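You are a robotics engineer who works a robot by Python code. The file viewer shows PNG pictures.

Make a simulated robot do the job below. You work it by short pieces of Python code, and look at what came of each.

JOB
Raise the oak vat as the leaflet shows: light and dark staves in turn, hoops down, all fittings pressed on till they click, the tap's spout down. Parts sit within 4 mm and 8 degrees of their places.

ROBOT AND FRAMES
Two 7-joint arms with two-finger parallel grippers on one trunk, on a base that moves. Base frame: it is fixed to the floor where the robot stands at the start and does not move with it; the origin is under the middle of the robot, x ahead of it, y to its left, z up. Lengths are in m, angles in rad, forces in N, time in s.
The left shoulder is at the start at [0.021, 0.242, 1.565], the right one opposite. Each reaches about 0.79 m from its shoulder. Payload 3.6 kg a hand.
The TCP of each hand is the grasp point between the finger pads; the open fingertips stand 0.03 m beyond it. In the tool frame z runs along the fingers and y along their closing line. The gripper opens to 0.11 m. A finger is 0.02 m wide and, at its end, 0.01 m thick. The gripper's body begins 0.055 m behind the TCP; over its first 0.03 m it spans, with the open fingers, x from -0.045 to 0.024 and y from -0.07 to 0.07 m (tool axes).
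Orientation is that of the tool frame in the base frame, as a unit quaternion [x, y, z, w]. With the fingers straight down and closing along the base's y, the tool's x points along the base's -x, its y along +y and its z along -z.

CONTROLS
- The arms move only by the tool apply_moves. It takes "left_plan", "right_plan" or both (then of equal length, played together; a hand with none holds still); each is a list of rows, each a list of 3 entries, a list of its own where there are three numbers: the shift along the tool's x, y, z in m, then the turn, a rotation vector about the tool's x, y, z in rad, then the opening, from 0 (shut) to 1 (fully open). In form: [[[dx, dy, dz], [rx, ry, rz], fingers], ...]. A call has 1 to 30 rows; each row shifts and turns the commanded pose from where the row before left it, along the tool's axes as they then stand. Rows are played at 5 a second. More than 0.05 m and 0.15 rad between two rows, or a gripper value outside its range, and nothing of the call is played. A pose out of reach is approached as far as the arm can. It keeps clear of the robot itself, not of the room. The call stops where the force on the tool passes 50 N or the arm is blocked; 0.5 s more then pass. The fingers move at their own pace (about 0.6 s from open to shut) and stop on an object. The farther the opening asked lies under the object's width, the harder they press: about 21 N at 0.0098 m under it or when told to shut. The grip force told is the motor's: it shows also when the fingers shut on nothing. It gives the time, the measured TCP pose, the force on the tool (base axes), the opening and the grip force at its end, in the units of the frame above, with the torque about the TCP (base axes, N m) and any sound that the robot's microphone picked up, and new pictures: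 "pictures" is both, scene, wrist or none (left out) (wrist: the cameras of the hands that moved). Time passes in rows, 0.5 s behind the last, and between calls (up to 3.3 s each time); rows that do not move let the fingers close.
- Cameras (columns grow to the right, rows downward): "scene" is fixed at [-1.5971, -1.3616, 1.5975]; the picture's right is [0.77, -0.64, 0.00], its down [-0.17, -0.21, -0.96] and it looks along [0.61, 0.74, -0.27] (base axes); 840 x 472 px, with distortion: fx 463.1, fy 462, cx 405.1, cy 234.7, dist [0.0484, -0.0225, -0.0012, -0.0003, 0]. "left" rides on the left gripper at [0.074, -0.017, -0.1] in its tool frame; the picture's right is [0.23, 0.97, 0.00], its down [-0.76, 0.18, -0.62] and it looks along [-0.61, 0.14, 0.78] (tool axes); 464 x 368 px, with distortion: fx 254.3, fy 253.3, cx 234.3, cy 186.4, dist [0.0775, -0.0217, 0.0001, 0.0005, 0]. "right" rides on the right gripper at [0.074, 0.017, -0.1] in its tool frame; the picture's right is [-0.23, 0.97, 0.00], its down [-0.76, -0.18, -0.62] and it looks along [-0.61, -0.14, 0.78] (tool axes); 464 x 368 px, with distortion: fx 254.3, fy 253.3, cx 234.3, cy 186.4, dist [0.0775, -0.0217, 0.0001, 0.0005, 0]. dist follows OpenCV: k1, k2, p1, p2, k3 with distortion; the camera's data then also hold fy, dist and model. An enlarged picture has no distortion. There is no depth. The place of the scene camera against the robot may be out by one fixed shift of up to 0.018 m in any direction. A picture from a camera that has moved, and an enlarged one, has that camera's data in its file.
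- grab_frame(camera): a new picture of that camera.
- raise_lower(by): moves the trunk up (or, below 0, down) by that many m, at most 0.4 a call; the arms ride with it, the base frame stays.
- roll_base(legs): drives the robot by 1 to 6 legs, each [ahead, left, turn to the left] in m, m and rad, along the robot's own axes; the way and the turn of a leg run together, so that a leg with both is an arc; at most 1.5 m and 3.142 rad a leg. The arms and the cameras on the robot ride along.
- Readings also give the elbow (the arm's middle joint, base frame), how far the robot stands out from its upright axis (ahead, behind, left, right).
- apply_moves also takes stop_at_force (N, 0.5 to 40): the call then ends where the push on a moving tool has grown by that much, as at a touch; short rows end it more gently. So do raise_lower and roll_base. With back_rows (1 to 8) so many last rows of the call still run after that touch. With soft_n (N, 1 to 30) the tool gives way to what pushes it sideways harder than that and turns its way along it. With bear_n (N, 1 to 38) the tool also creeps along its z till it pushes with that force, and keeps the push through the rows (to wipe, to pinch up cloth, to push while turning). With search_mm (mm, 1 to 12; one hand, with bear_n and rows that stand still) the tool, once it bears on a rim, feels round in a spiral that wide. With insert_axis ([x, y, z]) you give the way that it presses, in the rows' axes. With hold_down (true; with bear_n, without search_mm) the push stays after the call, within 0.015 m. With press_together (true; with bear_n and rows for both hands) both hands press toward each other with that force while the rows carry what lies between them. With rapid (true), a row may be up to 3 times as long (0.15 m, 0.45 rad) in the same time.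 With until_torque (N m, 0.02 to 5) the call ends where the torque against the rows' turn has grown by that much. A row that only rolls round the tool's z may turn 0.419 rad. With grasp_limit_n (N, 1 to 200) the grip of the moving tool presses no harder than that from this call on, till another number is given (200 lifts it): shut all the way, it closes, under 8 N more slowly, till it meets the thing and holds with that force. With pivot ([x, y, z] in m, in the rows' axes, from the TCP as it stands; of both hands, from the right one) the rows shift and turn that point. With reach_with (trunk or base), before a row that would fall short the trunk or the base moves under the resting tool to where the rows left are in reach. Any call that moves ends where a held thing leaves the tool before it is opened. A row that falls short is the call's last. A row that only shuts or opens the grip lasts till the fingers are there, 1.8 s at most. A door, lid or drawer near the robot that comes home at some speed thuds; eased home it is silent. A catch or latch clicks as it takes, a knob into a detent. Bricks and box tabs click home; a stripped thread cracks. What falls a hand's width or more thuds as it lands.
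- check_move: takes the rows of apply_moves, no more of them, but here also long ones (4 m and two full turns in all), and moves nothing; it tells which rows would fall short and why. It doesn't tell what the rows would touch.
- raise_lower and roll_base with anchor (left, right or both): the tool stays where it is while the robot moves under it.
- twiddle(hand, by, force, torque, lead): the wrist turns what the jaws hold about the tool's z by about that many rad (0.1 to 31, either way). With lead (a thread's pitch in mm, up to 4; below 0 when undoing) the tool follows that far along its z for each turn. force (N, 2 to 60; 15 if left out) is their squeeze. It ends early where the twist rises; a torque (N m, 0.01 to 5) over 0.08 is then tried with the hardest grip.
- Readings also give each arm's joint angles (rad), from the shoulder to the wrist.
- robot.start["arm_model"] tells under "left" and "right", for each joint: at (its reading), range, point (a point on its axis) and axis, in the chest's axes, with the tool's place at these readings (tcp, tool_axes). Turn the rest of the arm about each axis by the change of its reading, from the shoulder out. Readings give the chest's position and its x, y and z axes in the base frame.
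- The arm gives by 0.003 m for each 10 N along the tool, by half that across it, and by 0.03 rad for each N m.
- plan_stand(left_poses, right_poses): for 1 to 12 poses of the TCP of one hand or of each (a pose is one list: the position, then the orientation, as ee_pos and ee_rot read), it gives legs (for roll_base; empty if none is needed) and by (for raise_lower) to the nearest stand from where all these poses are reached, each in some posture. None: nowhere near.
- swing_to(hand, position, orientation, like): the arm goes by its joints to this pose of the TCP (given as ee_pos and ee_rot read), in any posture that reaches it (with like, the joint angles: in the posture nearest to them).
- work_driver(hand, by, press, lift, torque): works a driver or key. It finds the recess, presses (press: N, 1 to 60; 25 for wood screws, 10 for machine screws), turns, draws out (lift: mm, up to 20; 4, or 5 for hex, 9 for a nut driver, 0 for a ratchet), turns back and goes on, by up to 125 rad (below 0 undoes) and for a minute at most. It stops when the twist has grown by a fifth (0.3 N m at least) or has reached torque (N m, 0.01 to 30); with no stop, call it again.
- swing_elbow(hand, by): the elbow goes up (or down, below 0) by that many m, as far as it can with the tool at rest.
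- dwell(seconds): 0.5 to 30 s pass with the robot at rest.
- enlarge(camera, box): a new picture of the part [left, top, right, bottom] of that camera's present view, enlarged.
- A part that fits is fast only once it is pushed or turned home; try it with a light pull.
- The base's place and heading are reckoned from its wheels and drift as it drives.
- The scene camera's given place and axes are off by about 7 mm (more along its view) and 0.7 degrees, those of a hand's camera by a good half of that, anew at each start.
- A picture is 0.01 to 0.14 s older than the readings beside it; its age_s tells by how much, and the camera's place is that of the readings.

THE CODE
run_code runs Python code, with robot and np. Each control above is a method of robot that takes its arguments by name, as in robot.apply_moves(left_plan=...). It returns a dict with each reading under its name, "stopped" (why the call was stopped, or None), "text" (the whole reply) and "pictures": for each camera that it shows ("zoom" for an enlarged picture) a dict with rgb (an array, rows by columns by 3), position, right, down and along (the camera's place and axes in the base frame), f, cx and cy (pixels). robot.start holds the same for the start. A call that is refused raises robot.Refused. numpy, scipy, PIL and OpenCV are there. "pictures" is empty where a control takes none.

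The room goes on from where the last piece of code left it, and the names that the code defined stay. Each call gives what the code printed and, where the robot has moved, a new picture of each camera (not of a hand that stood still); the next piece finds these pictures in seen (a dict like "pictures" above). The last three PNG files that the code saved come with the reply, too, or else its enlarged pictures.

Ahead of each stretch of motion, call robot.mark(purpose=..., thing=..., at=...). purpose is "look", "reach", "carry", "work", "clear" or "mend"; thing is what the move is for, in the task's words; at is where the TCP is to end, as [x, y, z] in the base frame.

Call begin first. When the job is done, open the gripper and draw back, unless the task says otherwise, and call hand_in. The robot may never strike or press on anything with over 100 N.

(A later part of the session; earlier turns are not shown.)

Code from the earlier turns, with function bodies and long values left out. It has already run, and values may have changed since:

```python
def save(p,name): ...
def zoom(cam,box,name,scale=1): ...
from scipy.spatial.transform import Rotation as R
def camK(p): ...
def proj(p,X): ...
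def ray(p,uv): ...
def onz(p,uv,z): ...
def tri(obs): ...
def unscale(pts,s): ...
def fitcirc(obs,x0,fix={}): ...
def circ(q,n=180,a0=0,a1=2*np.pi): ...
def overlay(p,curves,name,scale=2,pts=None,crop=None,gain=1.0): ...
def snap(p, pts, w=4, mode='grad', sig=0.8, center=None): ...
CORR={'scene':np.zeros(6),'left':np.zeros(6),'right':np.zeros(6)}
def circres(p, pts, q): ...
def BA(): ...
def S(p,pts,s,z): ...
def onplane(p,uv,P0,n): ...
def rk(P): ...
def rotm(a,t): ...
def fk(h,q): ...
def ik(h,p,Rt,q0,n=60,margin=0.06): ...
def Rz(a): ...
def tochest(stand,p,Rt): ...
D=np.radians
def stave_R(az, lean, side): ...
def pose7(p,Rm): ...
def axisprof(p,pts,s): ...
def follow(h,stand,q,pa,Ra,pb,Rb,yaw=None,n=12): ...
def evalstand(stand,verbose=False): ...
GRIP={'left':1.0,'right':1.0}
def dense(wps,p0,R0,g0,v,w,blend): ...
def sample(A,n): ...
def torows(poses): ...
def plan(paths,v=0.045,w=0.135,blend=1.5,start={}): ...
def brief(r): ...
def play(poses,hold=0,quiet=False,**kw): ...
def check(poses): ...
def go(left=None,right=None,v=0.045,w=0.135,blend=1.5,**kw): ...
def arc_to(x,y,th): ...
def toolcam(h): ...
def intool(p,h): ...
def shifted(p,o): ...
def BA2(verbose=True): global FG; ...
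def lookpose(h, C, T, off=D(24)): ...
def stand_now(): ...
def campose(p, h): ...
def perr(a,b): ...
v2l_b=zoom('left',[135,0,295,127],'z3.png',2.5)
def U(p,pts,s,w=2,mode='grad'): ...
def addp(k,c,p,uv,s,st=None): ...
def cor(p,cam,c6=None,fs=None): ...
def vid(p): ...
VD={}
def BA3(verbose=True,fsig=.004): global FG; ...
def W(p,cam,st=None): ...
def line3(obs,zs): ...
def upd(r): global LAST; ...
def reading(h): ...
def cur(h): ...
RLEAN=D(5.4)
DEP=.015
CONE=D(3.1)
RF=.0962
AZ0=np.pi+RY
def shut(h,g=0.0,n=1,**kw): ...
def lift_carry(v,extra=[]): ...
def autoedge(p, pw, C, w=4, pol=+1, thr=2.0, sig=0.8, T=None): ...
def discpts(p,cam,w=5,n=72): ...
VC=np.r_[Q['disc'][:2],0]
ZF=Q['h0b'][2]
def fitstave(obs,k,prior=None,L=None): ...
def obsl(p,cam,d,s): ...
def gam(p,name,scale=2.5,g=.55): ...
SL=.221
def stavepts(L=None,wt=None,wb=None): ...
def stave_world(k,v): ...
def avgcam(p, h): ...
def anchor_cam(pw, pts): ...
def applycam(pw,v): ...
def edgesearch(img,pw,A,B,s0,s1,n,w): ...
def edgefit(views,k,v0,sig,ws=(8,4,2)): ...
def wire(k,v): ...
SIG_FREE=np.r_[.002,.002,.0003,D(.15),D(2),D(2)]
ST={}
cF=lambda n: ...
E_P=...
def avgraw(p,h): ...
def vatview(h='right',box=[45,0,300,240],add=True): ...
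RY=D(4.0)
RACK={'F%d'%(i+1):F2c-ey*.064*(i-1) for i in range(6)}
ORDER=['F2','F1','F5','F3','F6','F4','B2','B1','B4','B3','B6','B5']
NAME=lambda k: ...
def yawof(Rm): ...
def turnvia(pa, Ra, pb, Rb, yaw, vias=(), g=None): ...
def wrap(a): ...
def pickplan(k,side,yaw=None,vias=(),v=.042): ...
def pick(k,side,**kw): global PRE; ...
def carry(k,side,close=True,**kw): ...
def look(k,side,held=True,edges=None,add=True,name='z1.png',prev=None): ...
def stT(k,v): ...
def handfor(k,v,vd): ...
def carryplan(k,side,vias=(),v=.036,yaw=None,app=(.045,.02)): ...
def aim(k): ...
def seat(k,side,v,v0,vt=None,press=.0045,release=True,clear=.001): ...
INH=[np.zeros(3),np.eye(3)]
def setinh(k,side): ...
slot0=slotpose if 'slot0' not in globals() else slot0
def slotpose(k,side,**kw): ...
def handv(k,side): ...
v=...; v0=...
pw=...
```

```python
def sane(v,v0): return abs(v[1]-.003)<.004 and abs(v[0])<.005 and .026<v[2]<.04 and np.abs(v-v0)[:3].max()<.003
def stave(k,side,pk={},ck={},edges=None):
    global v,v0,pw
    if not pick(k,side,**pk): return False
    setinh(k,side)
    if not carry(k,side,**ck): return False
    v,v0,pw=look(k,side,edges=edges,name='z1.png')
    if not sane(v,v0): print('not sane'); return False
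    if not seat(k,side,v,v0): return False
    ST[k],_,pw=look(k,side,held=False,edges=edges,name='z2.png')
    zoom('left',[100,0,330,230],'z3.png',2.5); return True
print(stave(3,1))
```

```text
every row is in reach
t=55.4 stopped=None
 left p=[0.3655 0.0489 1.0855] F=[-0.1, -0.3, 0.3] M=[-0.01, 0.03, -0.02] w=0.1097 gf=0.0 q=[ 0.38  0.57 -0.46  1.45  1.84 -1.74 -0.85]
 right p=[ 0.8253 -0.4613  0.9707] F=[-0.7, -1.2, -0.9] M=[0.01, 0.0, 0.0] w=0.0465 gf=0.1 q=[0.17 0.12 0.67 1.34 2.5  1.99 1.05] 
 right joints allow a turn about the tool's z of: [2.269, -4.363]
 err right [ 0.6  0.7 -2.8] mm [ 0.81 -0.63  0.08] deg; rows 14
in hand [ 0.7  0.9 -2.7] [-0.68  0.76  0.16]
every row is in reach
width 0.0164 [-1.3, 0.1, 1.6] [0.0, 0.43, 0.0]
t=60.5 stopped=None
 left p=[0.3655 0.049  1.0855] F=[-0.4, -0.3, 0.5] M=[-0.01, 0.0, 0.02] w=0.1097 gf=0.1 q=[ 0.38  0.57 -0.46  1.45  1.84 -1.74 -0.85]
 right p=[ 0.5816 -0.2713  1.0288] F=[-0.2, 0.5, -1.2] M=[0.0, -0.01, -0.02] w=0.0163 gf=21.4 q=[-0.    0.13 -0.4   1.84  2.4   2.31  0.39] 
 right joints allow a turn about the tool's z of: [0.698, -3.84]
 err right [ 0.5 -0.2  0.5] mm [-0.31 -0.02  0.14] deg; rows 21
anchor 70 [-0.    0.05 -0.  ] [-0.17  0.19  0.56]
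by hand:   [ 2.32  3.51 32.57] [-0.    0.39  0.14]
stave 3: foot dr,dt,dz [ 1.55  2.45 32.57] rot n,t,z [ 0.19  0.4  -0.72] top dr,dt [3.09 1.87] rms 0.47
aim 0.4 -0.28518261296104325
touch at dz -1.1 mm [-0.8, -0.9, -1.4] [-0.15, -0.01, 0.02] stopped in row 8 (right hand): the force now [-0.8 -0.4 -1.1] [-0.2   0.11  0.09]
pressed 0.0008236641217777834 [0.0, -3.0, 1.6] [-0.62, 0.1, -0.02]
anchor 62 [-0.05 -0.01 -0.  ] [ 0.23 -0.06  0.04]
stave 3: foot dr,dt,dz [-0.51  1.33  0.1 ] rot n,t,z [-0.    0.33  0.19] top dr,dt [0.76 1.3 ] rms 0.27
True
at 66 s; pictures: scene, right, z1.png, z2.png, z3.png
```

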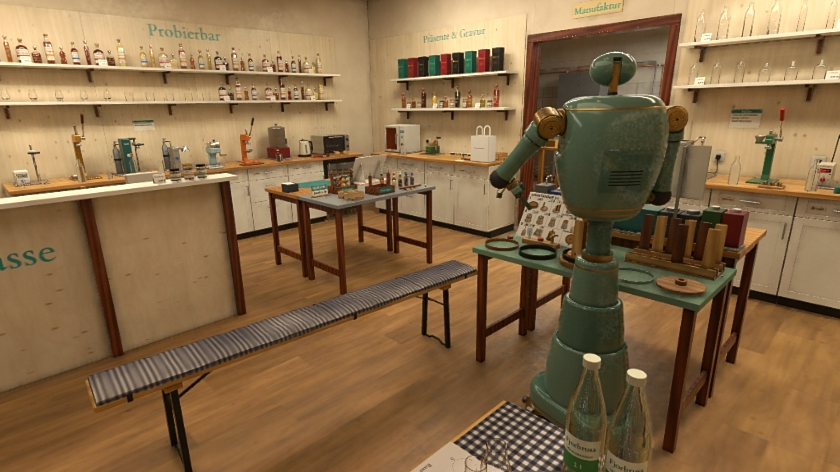

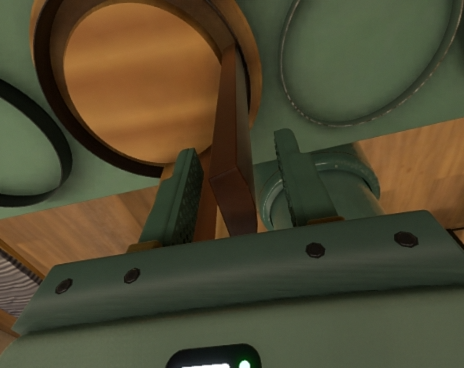

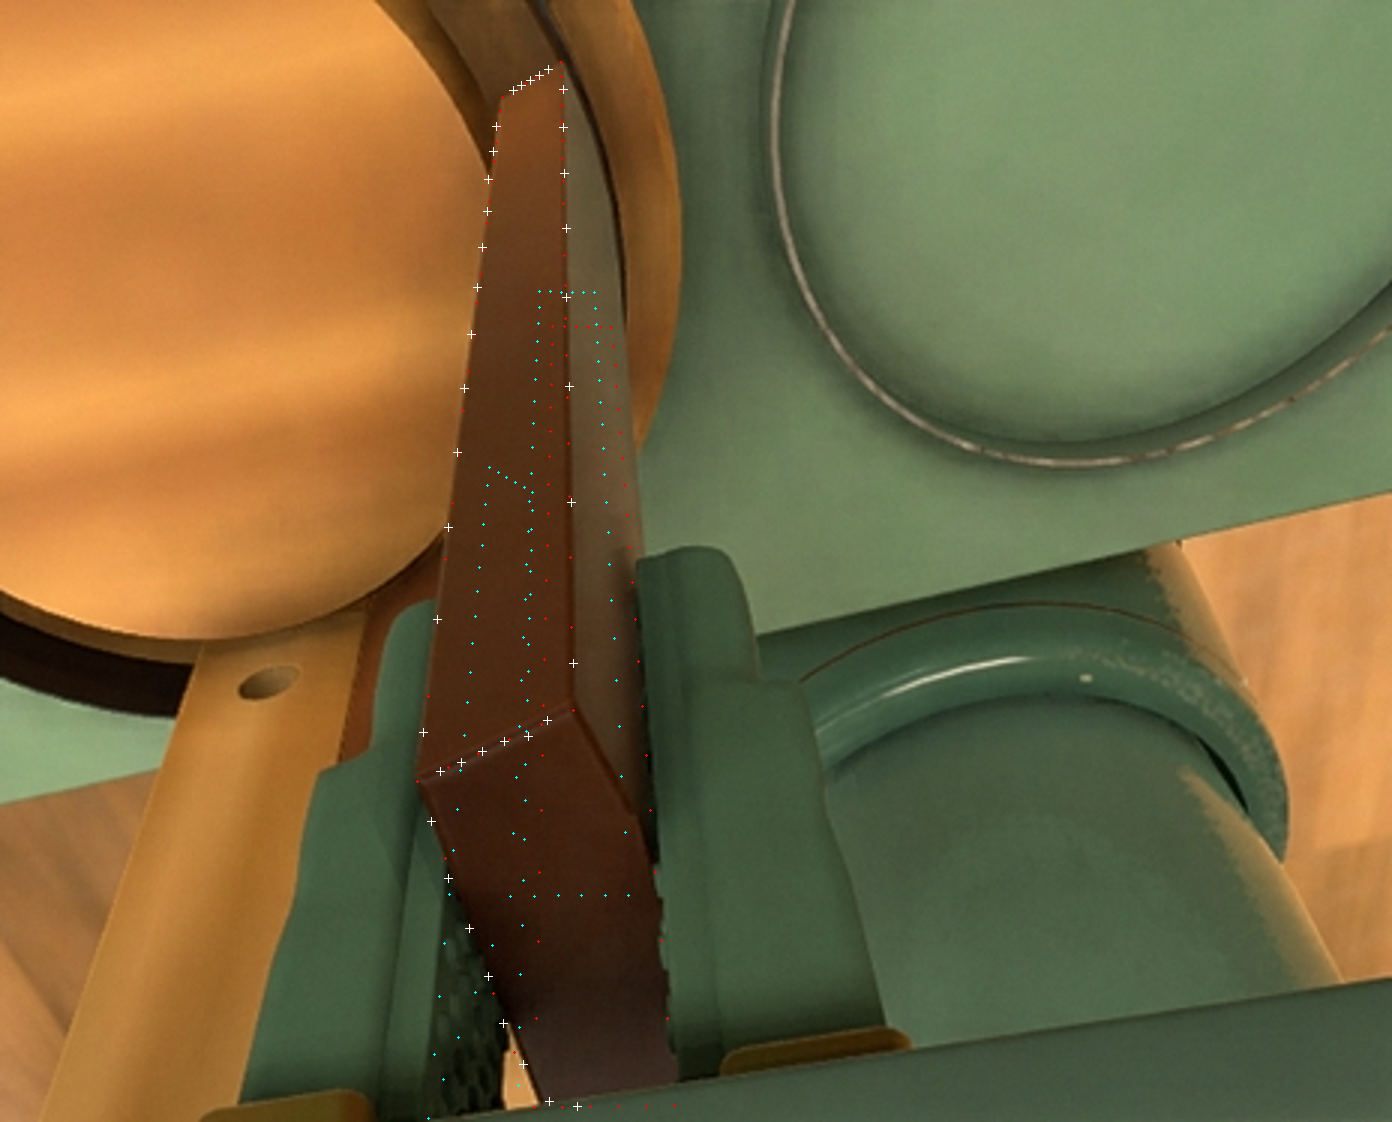

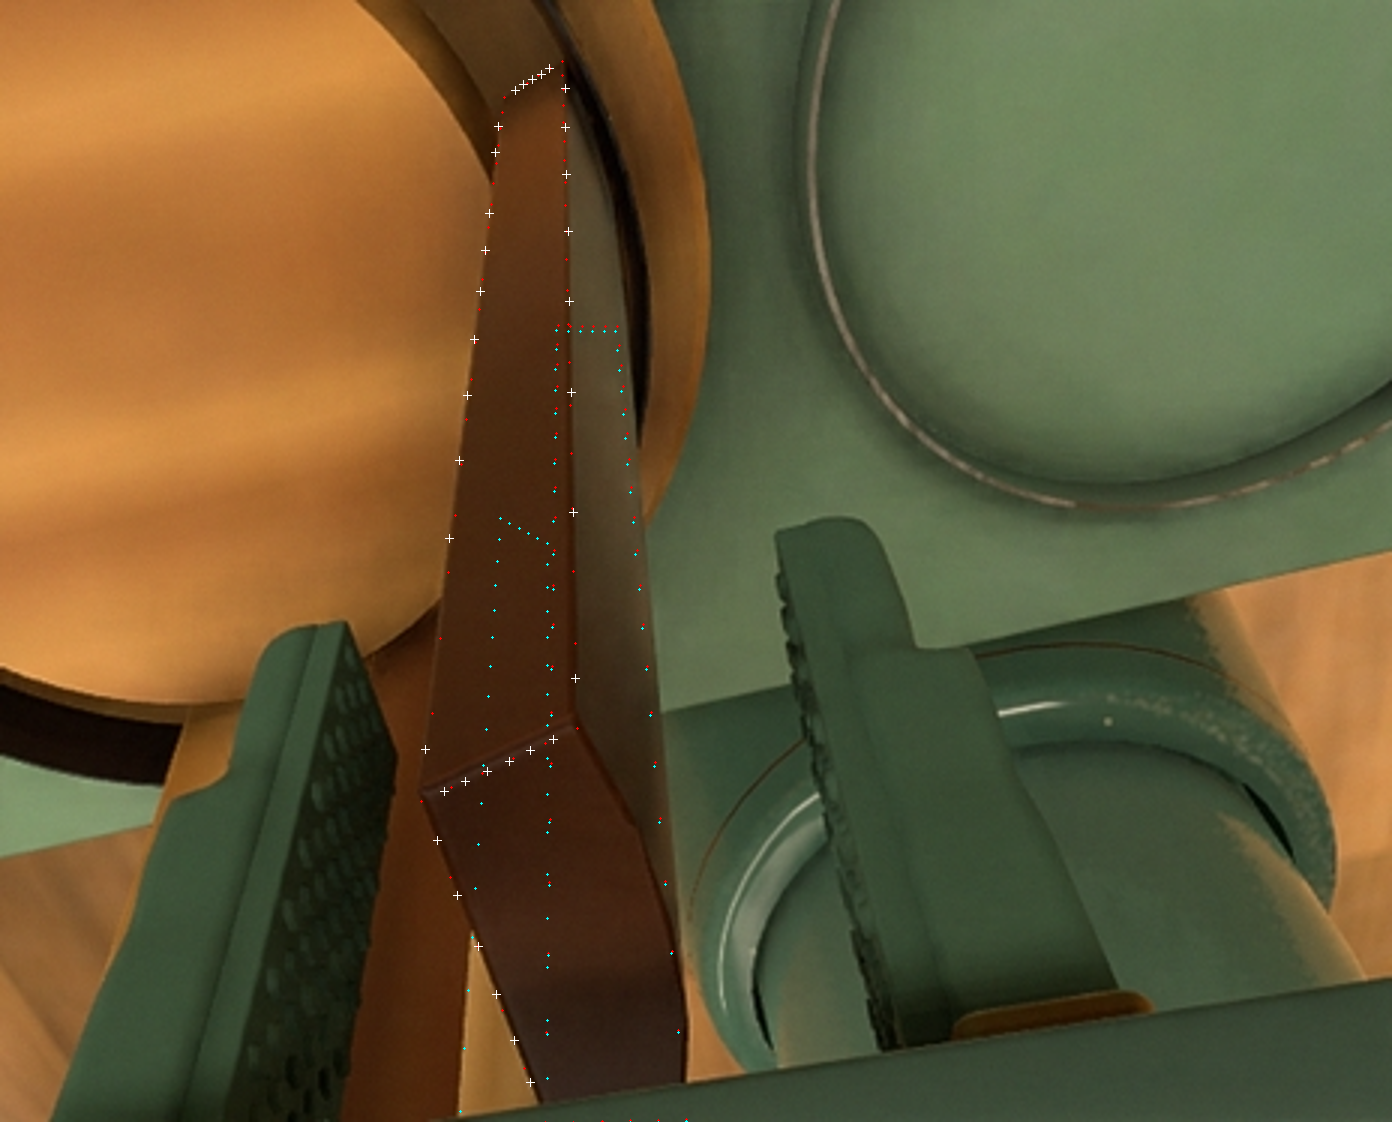

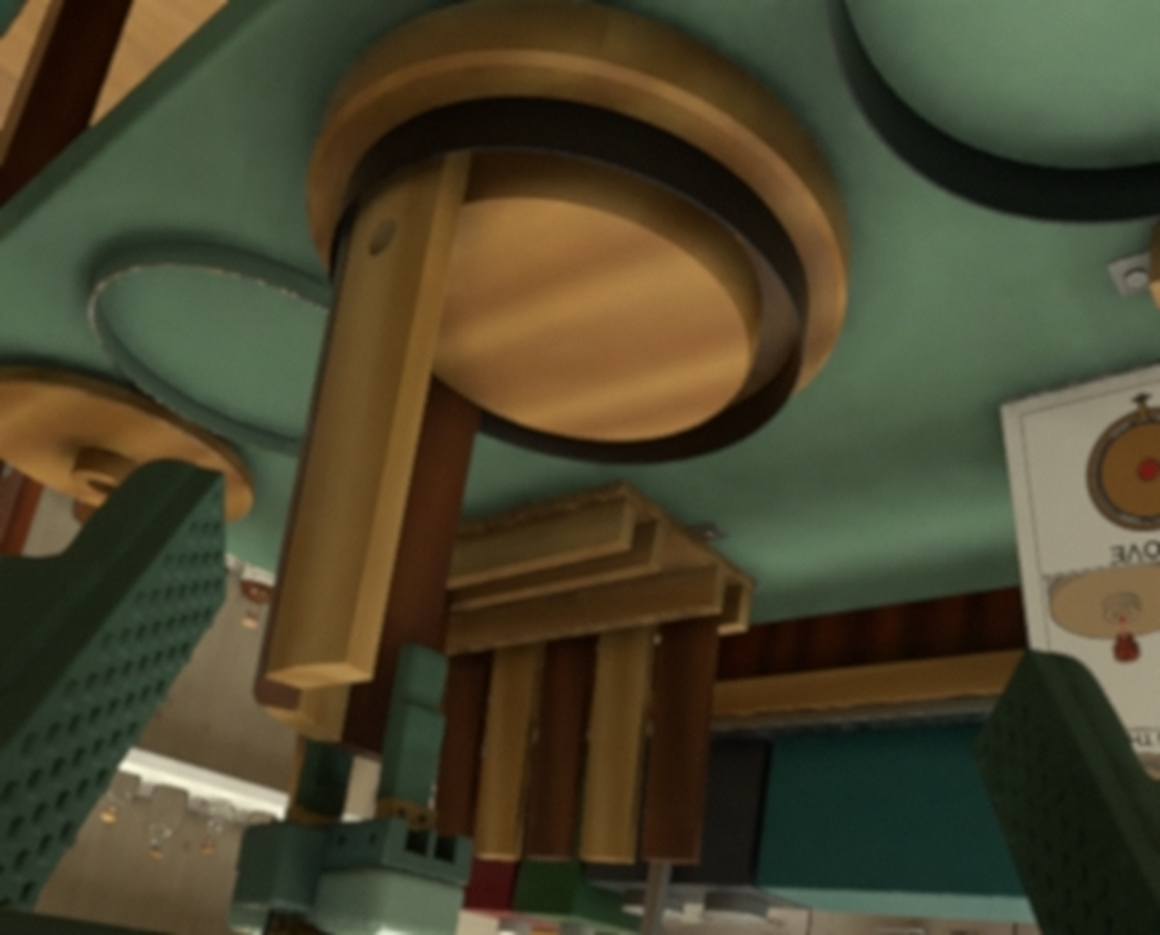

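```python
def pickplan(k,side,yaw=None,vias=(),v=.042):
    x,Rm=cur('right'); Rp=stave_R(np.pi+RY,RLEAN,side); pg=RACK[ORDER[k]]+Rp[:,2]*DEP
    a=x-Rm[:,2]*.072; b=pg-Rp[:,2]*.08
    yaw=wrap(yawof(Rp)-yawof(Rm)) if yaw is None else yaw
    pl=plan({'right':[(a,Rm,.42)]+turnvia(a,Rm,b,Rp,yaw,vias,.42)+[(pg-Rp[:,2]*.014,Rp,.42)]},v=v)
    pl['right']+=[(pg-Rp[:,2]*d,Rp,.42) for d in(.004,0)]
    return pl,pg,Rp
seat.__defaults__=(None,.0036,True,.001)
print(stave(4,1))
```

```text
every row is in reach
t=70.0 stopped=None
 left p=[0.3657 0.0491 1.0854] F=[-0.5, -0.2, -1.0] M=[0.03, 0.04, -0.02] w=0.1097 gf=0.1 q=[ 0.38  0.57 -0.46  1.45  1.84 -1.74 -0.85]
 right p=[ 0.8366 -0.6518  0.965 ] F=[-0.4, -0.3, -1.3] M=[0.01, 0.0, 0.0] w=0.0459 gf=0.1 q=[0.13 0.26 1.17 1.21 2.49 1.93 0.58] 
 right joints allow a turn about the tool's z of: [2.793, -3.84]
 err right [-0.7  1.8 -8.6] mm [ 1.32 -0.02 -0.12] deg; rows 19
in hand [ 1.6  0.2 -8.7] [-0.12  1.32  0.01]
every row is in reach
width 0.0162 [-0.9, 0.2, 1.0] [0.01, 0.05, -0.02]
t=75.8 stopped=None
 left p=[0.3656 0.0489 1.0855] F=[0.4, -0.8, -0.3] M=[-0.03, -0.01, 0.01] w=0.1097 gf=0.0 q=[ 0.38  0.57 -0.46  1.46  1.84 -1.74 -0.85]
 right p=[ 0.6237 -0.2569  1.0198] F=[-0.1, 0.1, -1.5] M=[-0.01, 0.01, 0.0] w=0.0162 gf=21.0 q=[ 0.06  0.06 -0.27  1.71  2.38  2.26 -0.24] 
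 right joints allow a turn about the tool's z of: [0.524, -3.142]
 err right [ 0.6 -1.2 -1.3] mm [-0.01  0.09 -0.12] deg; rows 25
anchor 60 [-0.    0.   -0.01] [-0.09  0.37  0.08]
by hand:   [ 2.18  2.47 30.74] [-0.08  0.74 -0.12]
stave 4: foot dr,dt,dz [ 1.17  3.45 34.24] rot n,t,z [-0.42  0.97 -0.47] top dr,dt [4.91 5.18] rms 0.5
not sane
False
at 76 s; pictures: scene, right, z1.png
```

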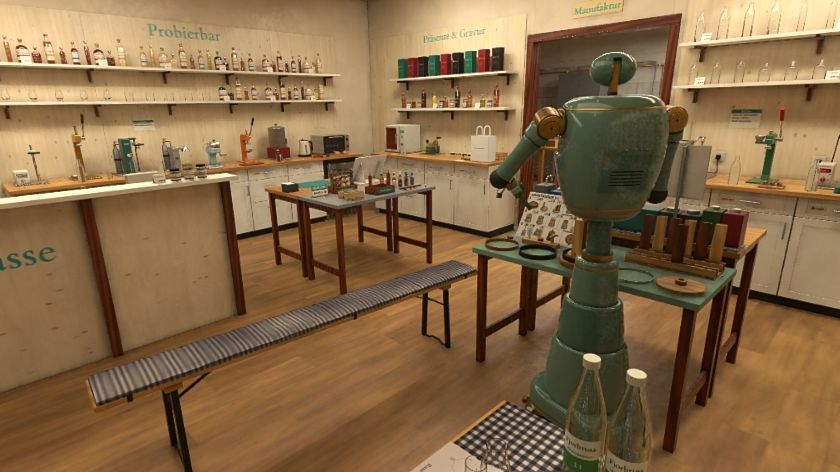

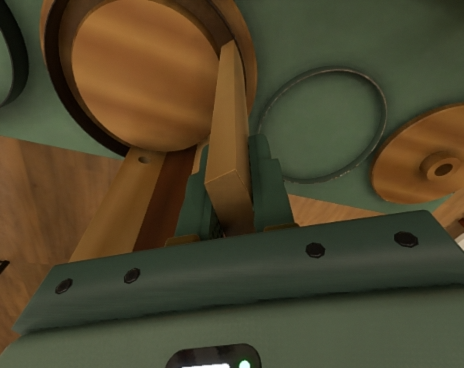

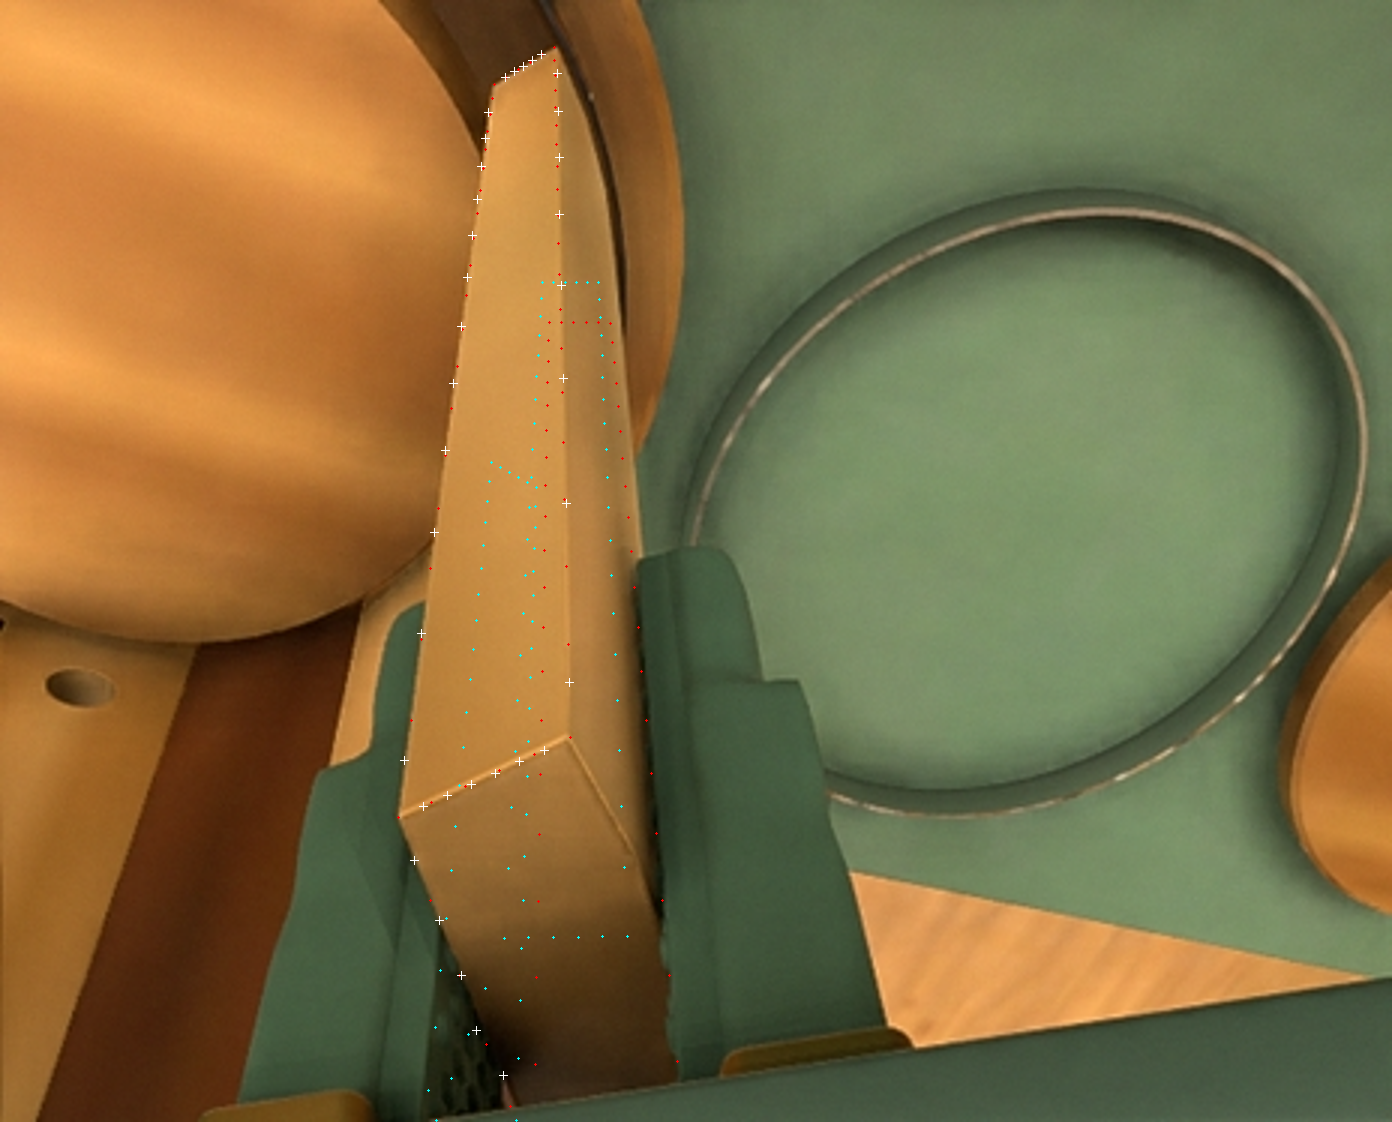

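```python
vl=robot.enlarge(camera='left',box=[130,50,330,230])['pictures']['zoom']
pl_=cor(vl,'left',CORR['left']+VD[vid(v2l_b)])
overlay(pl_,[wire(4,v),wire(4,v0),wire(0,ST[0]),wire(3,ST[3])],'z1.png',3,gain=1.5)
print(cur('right'),PRE)
```

```text
(array([ 0.6235, -0.2576,  1.0206]), array([[ 0.8315,  0.5556,  0.0025],
       [ 0.5551, -0.8304, -0.0478],
       [-0.0244,  0.0411, -0.9989]])) (array([ 0.8368, -0.6511,  0.9654]), array([[ 0.0677, -0.9933, -0.0934],
       [-0.9974, -0.0696,  0.0165],
       [-0.0229,  0.0921, -0.9955]]))
at 76 s; pictures: z1.png
```

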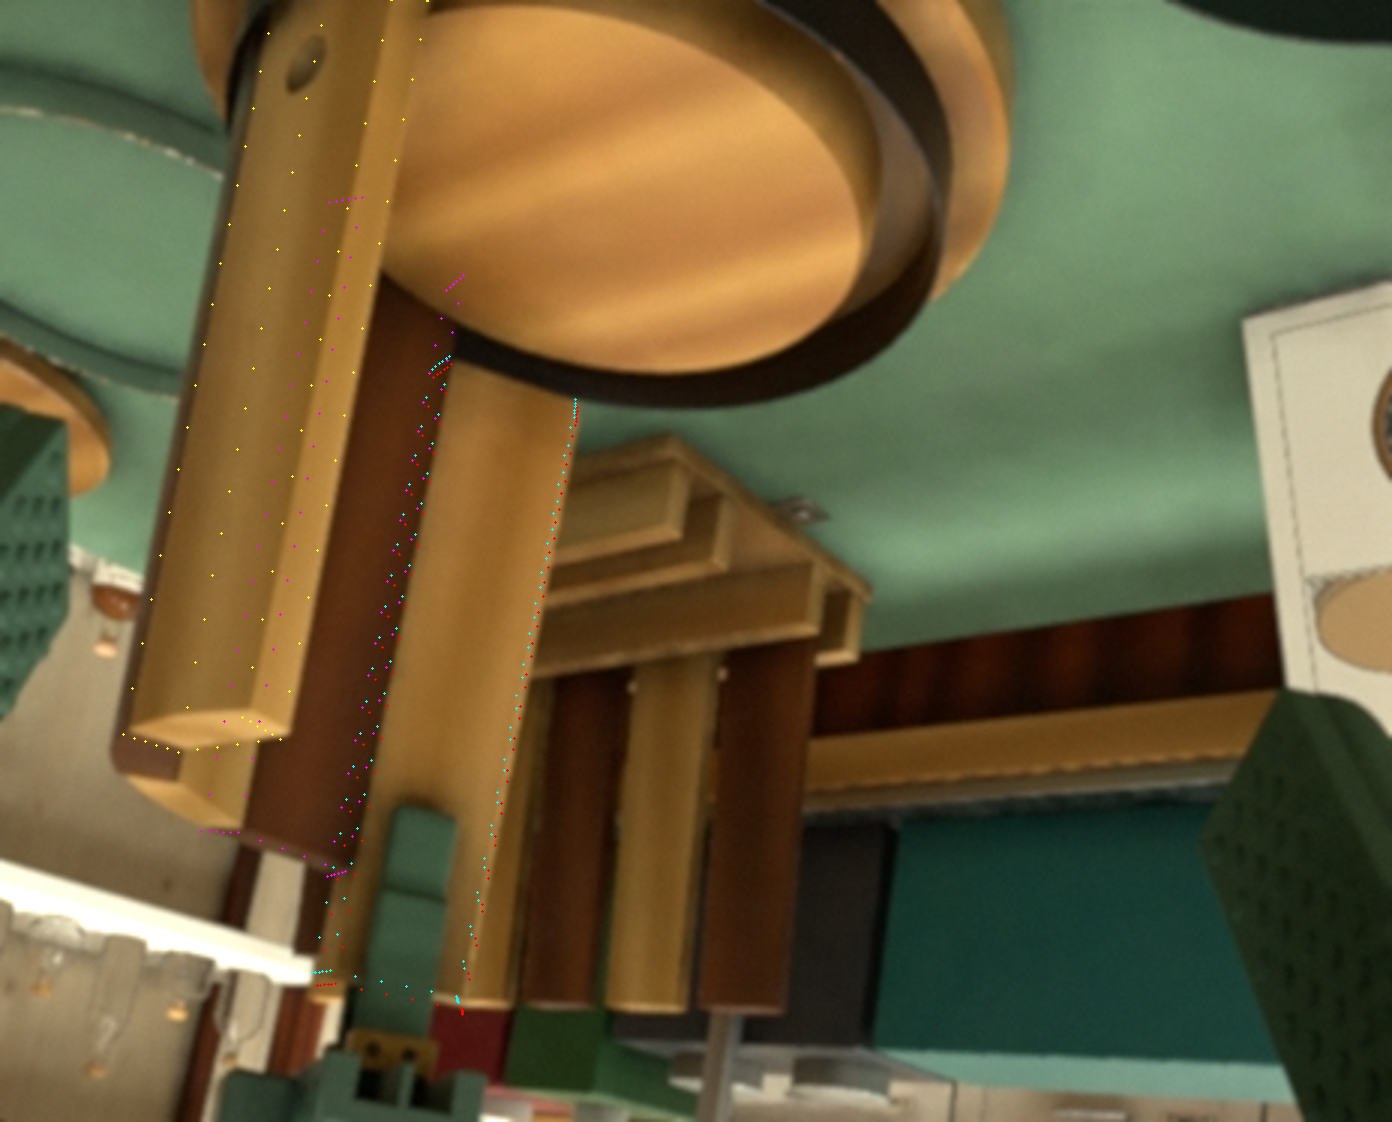

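```python
CMDP={}
def compose(pose,rows):
    x,Rm=pose; x=x.copy()
    for d,rv,g in rows: x=x+Rm@np.array(d); Rm=Rm@R.from_rotvec(rv).as_matrix()
    return x,Rm
def seat(k,side,v,v0,vt=None,press=.0036,release=True,clear=.001):
    vt=aim(k) if vt is None else vt; print('aim',vt[1]*1e3,np.degrees(vt[3]))
    vm=v.copy(); vm[[0,2,4]]=(v[[0,2,4]]+v0[[0,2,4]])/2; vm[5]=v0[5]
    way=[vt+[0,clear,.026,0,D(.6),0],vt+[-.0003,clear*.4,.005,0,D(.2),0],vt+[-.0003,0,.0005,0,0,0],vt+[-.0003,0,-.005,0,0,0]]
    zend=handfor(k,vm,vt)[0][2]
    pl=plan({'right':[(*handfor(k,vm,w),0) for w in way]},v=.006,w=.01,blend=1)
    r=upd(robot.apply_moves(right_plan=torows(pl['right']),stop_at_force=4,pictures='wrist'))
    dz=cur('right')[0][2]-zend; hv=handv(k,side)+(vm-v0); print('touch at dz %.1f mm'%(dz*1e3),r['right_ft_force'],r['right_moment'],(r['stopped'] or '')[:40],'now',(hv[:3]*1e3).round(1),np.degrees(hv[3:]).round(2))
    if not -.0045<dz<.003: return False
    a=side*press/.205; e=float(np.clip(vt[1]-hv[1],-.002,.001)); e=e if(e<-.0005 or e>.001) else 0; b=side*e/.205
    rows=[[[0,0,0],[a/2,b/2,0],0],[[0,0,0],[a/2,b/2,0],0],[[0,0,.0005],[0,0,0],0]]
    CMDP['right']=compose(cur('right'),rows)
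    r=upd(robot.apply_moves(right_plan=rows)); print('pressed',e,r['right_ft_force'],r['right_moment'])
    if release:
        robot.mark(purpose='clear',thing=NAME(k),at=list(map(float,reading('right')[0])))
        r=upd(robot.apply_moves(right_plan=[[[0,0,0],[0,0,0],g] for g in(.15,.2,.3,.42)],pictures='wrist')); GRIP['right']=.42
        print('after release, against command',perr(cur('right'),CMDP['right']))
    return True
def pickplan(k,side,yaw=None,vias=(),v=.042):
    x,Rm=CMDP['right']; Rp=stave_R(np.pi+RY,RLEAN,side); pg=RACK[ORDER[k]]+Rp[:,2]*DEP
    a=x-Rm[:,2]*.072; b=pg-Rp[:,2]*.08
    yaw=wrap(yawof(Rp)-yawof(Rm)) if yaw is None else yaw
    pl=plan({'right':[(a,Rm,.42)]+turnvia(a,Rm,b,Rp,yaw,vias,.42)+[(pg-Rp[:,2]*.014,Rp,.42)]},v=v,start=CMDP)
    pl['right']+=[(pg-Rp[:,2]*d,Rp,.42) for d in(.004,0)]
    return pl,pg,Rp
vv=(v+v0)/2; vv[1]=.0031; vv[3]=D(-.25)
if seat(4,1,vv,v0):
    ST[4],_,pw=look(4,1,held=False,name='z2.png')
    zoom('left',[100,0,330,230],'z3.png',2.5)
```

```text
aim 0.4 -0.28518261296104325
touch at dz -0.7 mm [0.6, 0.0, -1.0] [0.06, -0.04, -0.02] stopped in row 8 (right hand): the force now [ 0.1  0.7 -0.7] [ 0.   -0.06  0.28]
pressed 0 [1.4, -1.8, 1.3] [-0.35, -0.25, 0.01]
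after release, against command (array([-0.2,  1.4, -0.1]), array([-0.48,  0.22, -0.01]))
anchor 52 [ 0.    0.   -0.01] [0.01 0.4  0.22]
stave 4: foot dr,dt,dz [-1.18  0.24  0.08] rot n,t,z [-0.19  0.31 -0.39] top dr,dt [-0.    1.05] rms 0.55
at 80 s; pictures: scene, right, z2.png, z3.png
```

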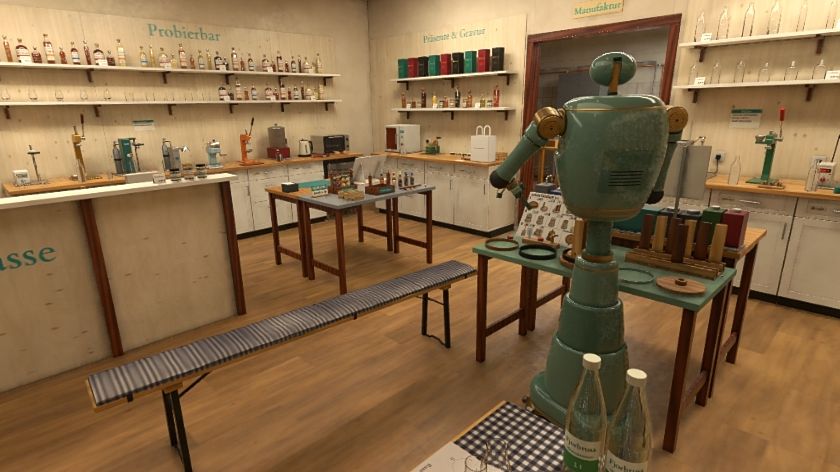

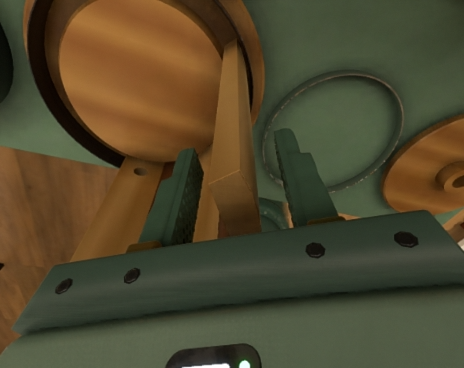

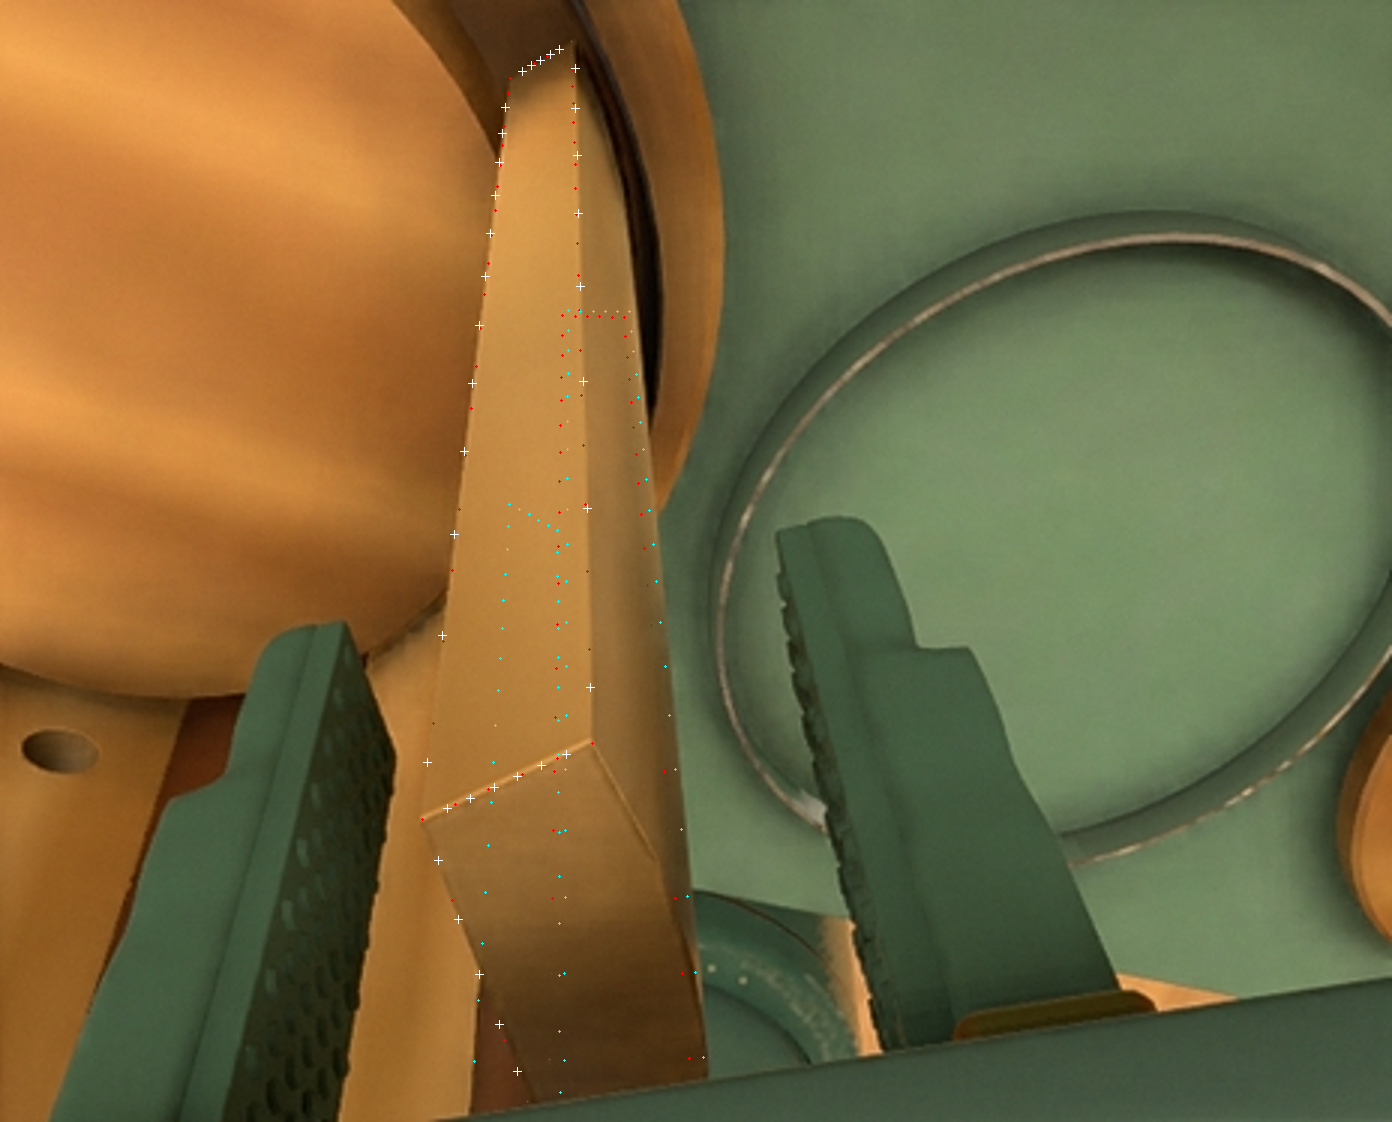

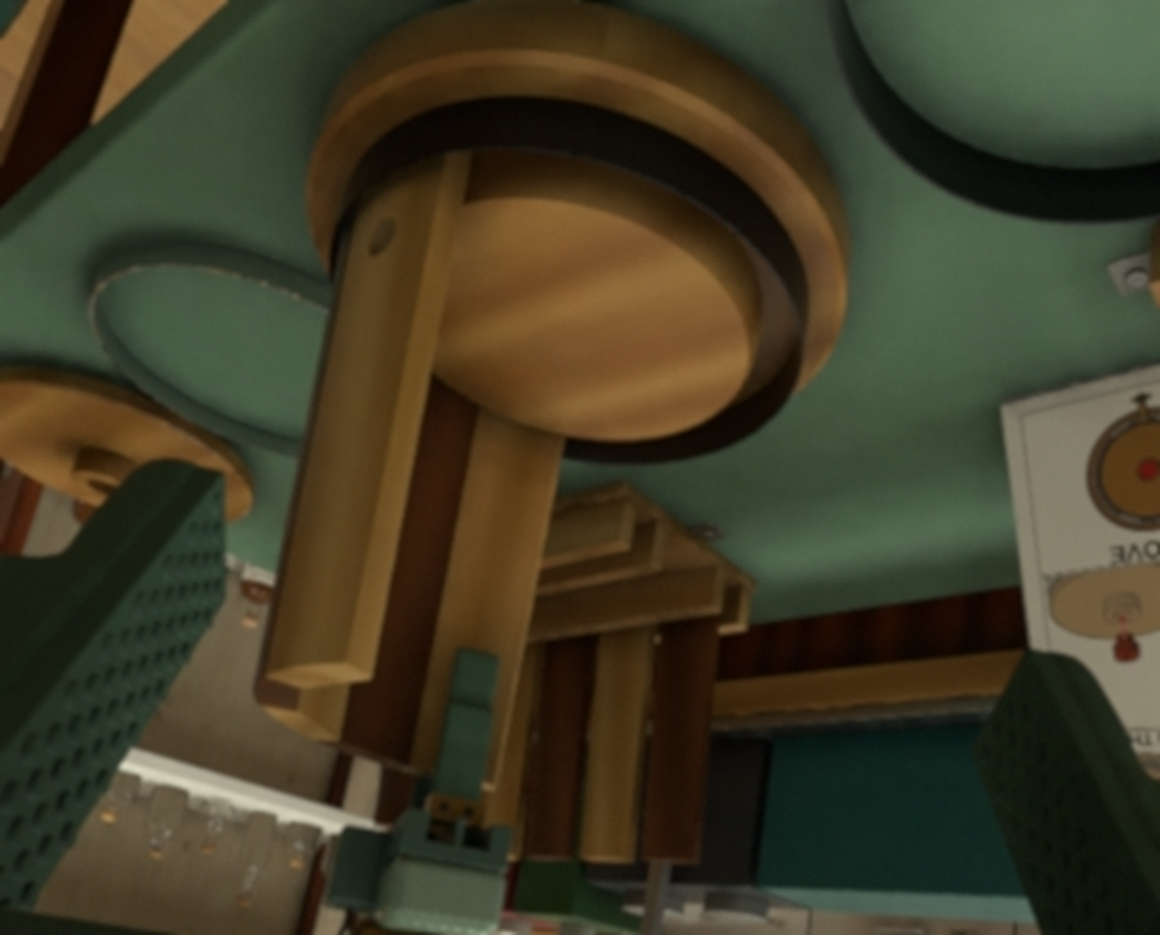

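```python
def pickplan(k,side,yaw=None,vias=(),v=.042):
    x,Rm=CMDP['right']; Rp=stave_R(np.pi+RY,RLEAN,side); pg=RACK[ORDER[k]]+Rp[:,2]*DEP
    a=x-Rm[:,2]*(1.072-x[2]); b=pg-Rp[:,2]*.08
    yaw=wrap(yawof(Rp)-yawof(Rm)) if yaw is None else yaw
    pl=plan({'right':[(a,Rm,.42)]+turnvia(a,Rm,b,Rp,yaw,vias,.42)+[(pg-Rp[:,2]*.014,Rp,.42)]},v=v,start=CMDP)
    pl['right']+=[(pg-Rp[:,2]*d,Rp,.42) for d in(.004,0)]
    return pl,pg,Rp
def look(k,side,held=True,edges=None,add=True,name='z1.png',prev=None):
    va=vatview(add=add,box=[45,0,300,240] if side>0 else [190,0,445,240])
    a=robot.enlarge(camera='right',box=[150,30,370,240])['pictures']['zoom']; f=robot.enlarge(camera='right',box=[190,20,280,92])['pictures']['zoom']
    pw=applycam(avgcam(a,'right'),va); pf=applycam(avgcam(f,'right'),va)
    v0=handv(k,side) if held else np.zeros(6); edges=edges or E_P
    if held: print('by hand:  ',(v0[:3]*1e3).round(2),np.degrees(v0[3:]).round(2))
    v,dat=edgefit([(pw,edges),(pf,[e for e in edges if e[0][0]=='f'])],k,v0,np.r_[.001,.002,.0003,D(.5),D(.3),D(1)] if held else SIG_FREE)
    overlay(pw,[wire(k,v)]+[wire(j,ST[j]) for j in ST if j!=k and (j-k)%12 in(1,11)],name,2,np.concatenate([d[3] for d in dat if d[0] is pw]),gain=1.5)
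    return v,v0,pw
print(stave(5,1))
```

```text
every row is in reach
t=85.3 stopped=None
 left p=[0.3656 0.0489 1.0855] F=[0.7, -0.7, 0.4] M=[0.01, -0.03, 0.0] w=0.1097 gf=0.1 q=[ 0.38  0.57 -0.46  1.45  1.84 -1.74 -0.85]
 right p=[ 0.8295 -0.5243  0.9739] F=[-0.2, 0.0, 0.7] M=[0.0, 0.03, 0.02] w=0.0466 gf=0.0 q=[0.24 0.07 0.98 1.36 2.3  2.01 0.75] 
 right joints allow a turn about the tool's z of: [2.443, -4.189]
 err right [ 0.5  1.5 -0.1] mm [-0.25  0.26 -0.06] deg; rows 23
in hand [1.5 0.6 0. ] [ 0.28 -0.22 -0.08]
every row is in reach
width 0.0164 [0.5, -0.8, 0.8] [-0.03, 0.03, 0.0]
t=91.9 stopped=None
 left p=[0.3656 0.049  1.0854] F=[0.7, 0.2, 0.1] M=[0.0, 0.03, 0.0] w=0.1097 gf=0.2 q=[ 0.38  0.57 -0.46  1.46  1.85 -1.74 -0.85]
 right p=[ 0.652  -0.2224  1.0293] F=[0.2, -0.1, -1.8] M=[0.0, 0.02, 0.01] w=0.0164 gf=21.3 q=[ 0.2   0.1  -0.33  1.61  2.49  2.19 -0.67] 
 right joints allow a turn about the tool's z of: [0.873, -2.618]
 err right [-0.6 -2.1 -1.1] mm [-0.11  0.02 -0.16] deg; rows 29
anchor 61 [ 0.02  0.02 -0.02] [-0.11  0.69  0.7 ]
by hand:   [ 1.5   0.46 30.86] [-0.1   0.67 -0.16]
stave 5: foot dr,dt,dz [ 0.99  0.46 30.91] rot n,t,z [ 0.    0.61 -0.26] top dr,dt [3.36 0.49] rms 0.34
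aim 0.4 -0.28518261296104325
touch at dz -0.6 mm [0.5, -0.4, -2.5] [-0.02, -0.03, 0.0] stopped in row 8 (right hand): the force now [ 0.3  2.5 -0.6] [-0.1   0.04  0.29]
pressed -0.002 [1.5, -1.1, 1.6] [-0.07, -0.44, 0.01]
after release, against command (array([-1.2,  0.3,  0.6]), array([-0.07, -0.23, -0.42]))
anchor 60 [ 0.01  0.02 -0.02] [-0.63  0.43 -0.11]
stave 5: foot dr,dt,dz [-0.23  1.22  0.68] rot n,t,z [-0.1   0.2  -0.29] top dr,dt [0.54 1.67] rms 0.41
True
at 97 s; pictures: scene, right, z1.png, z2.png, z3.png
```

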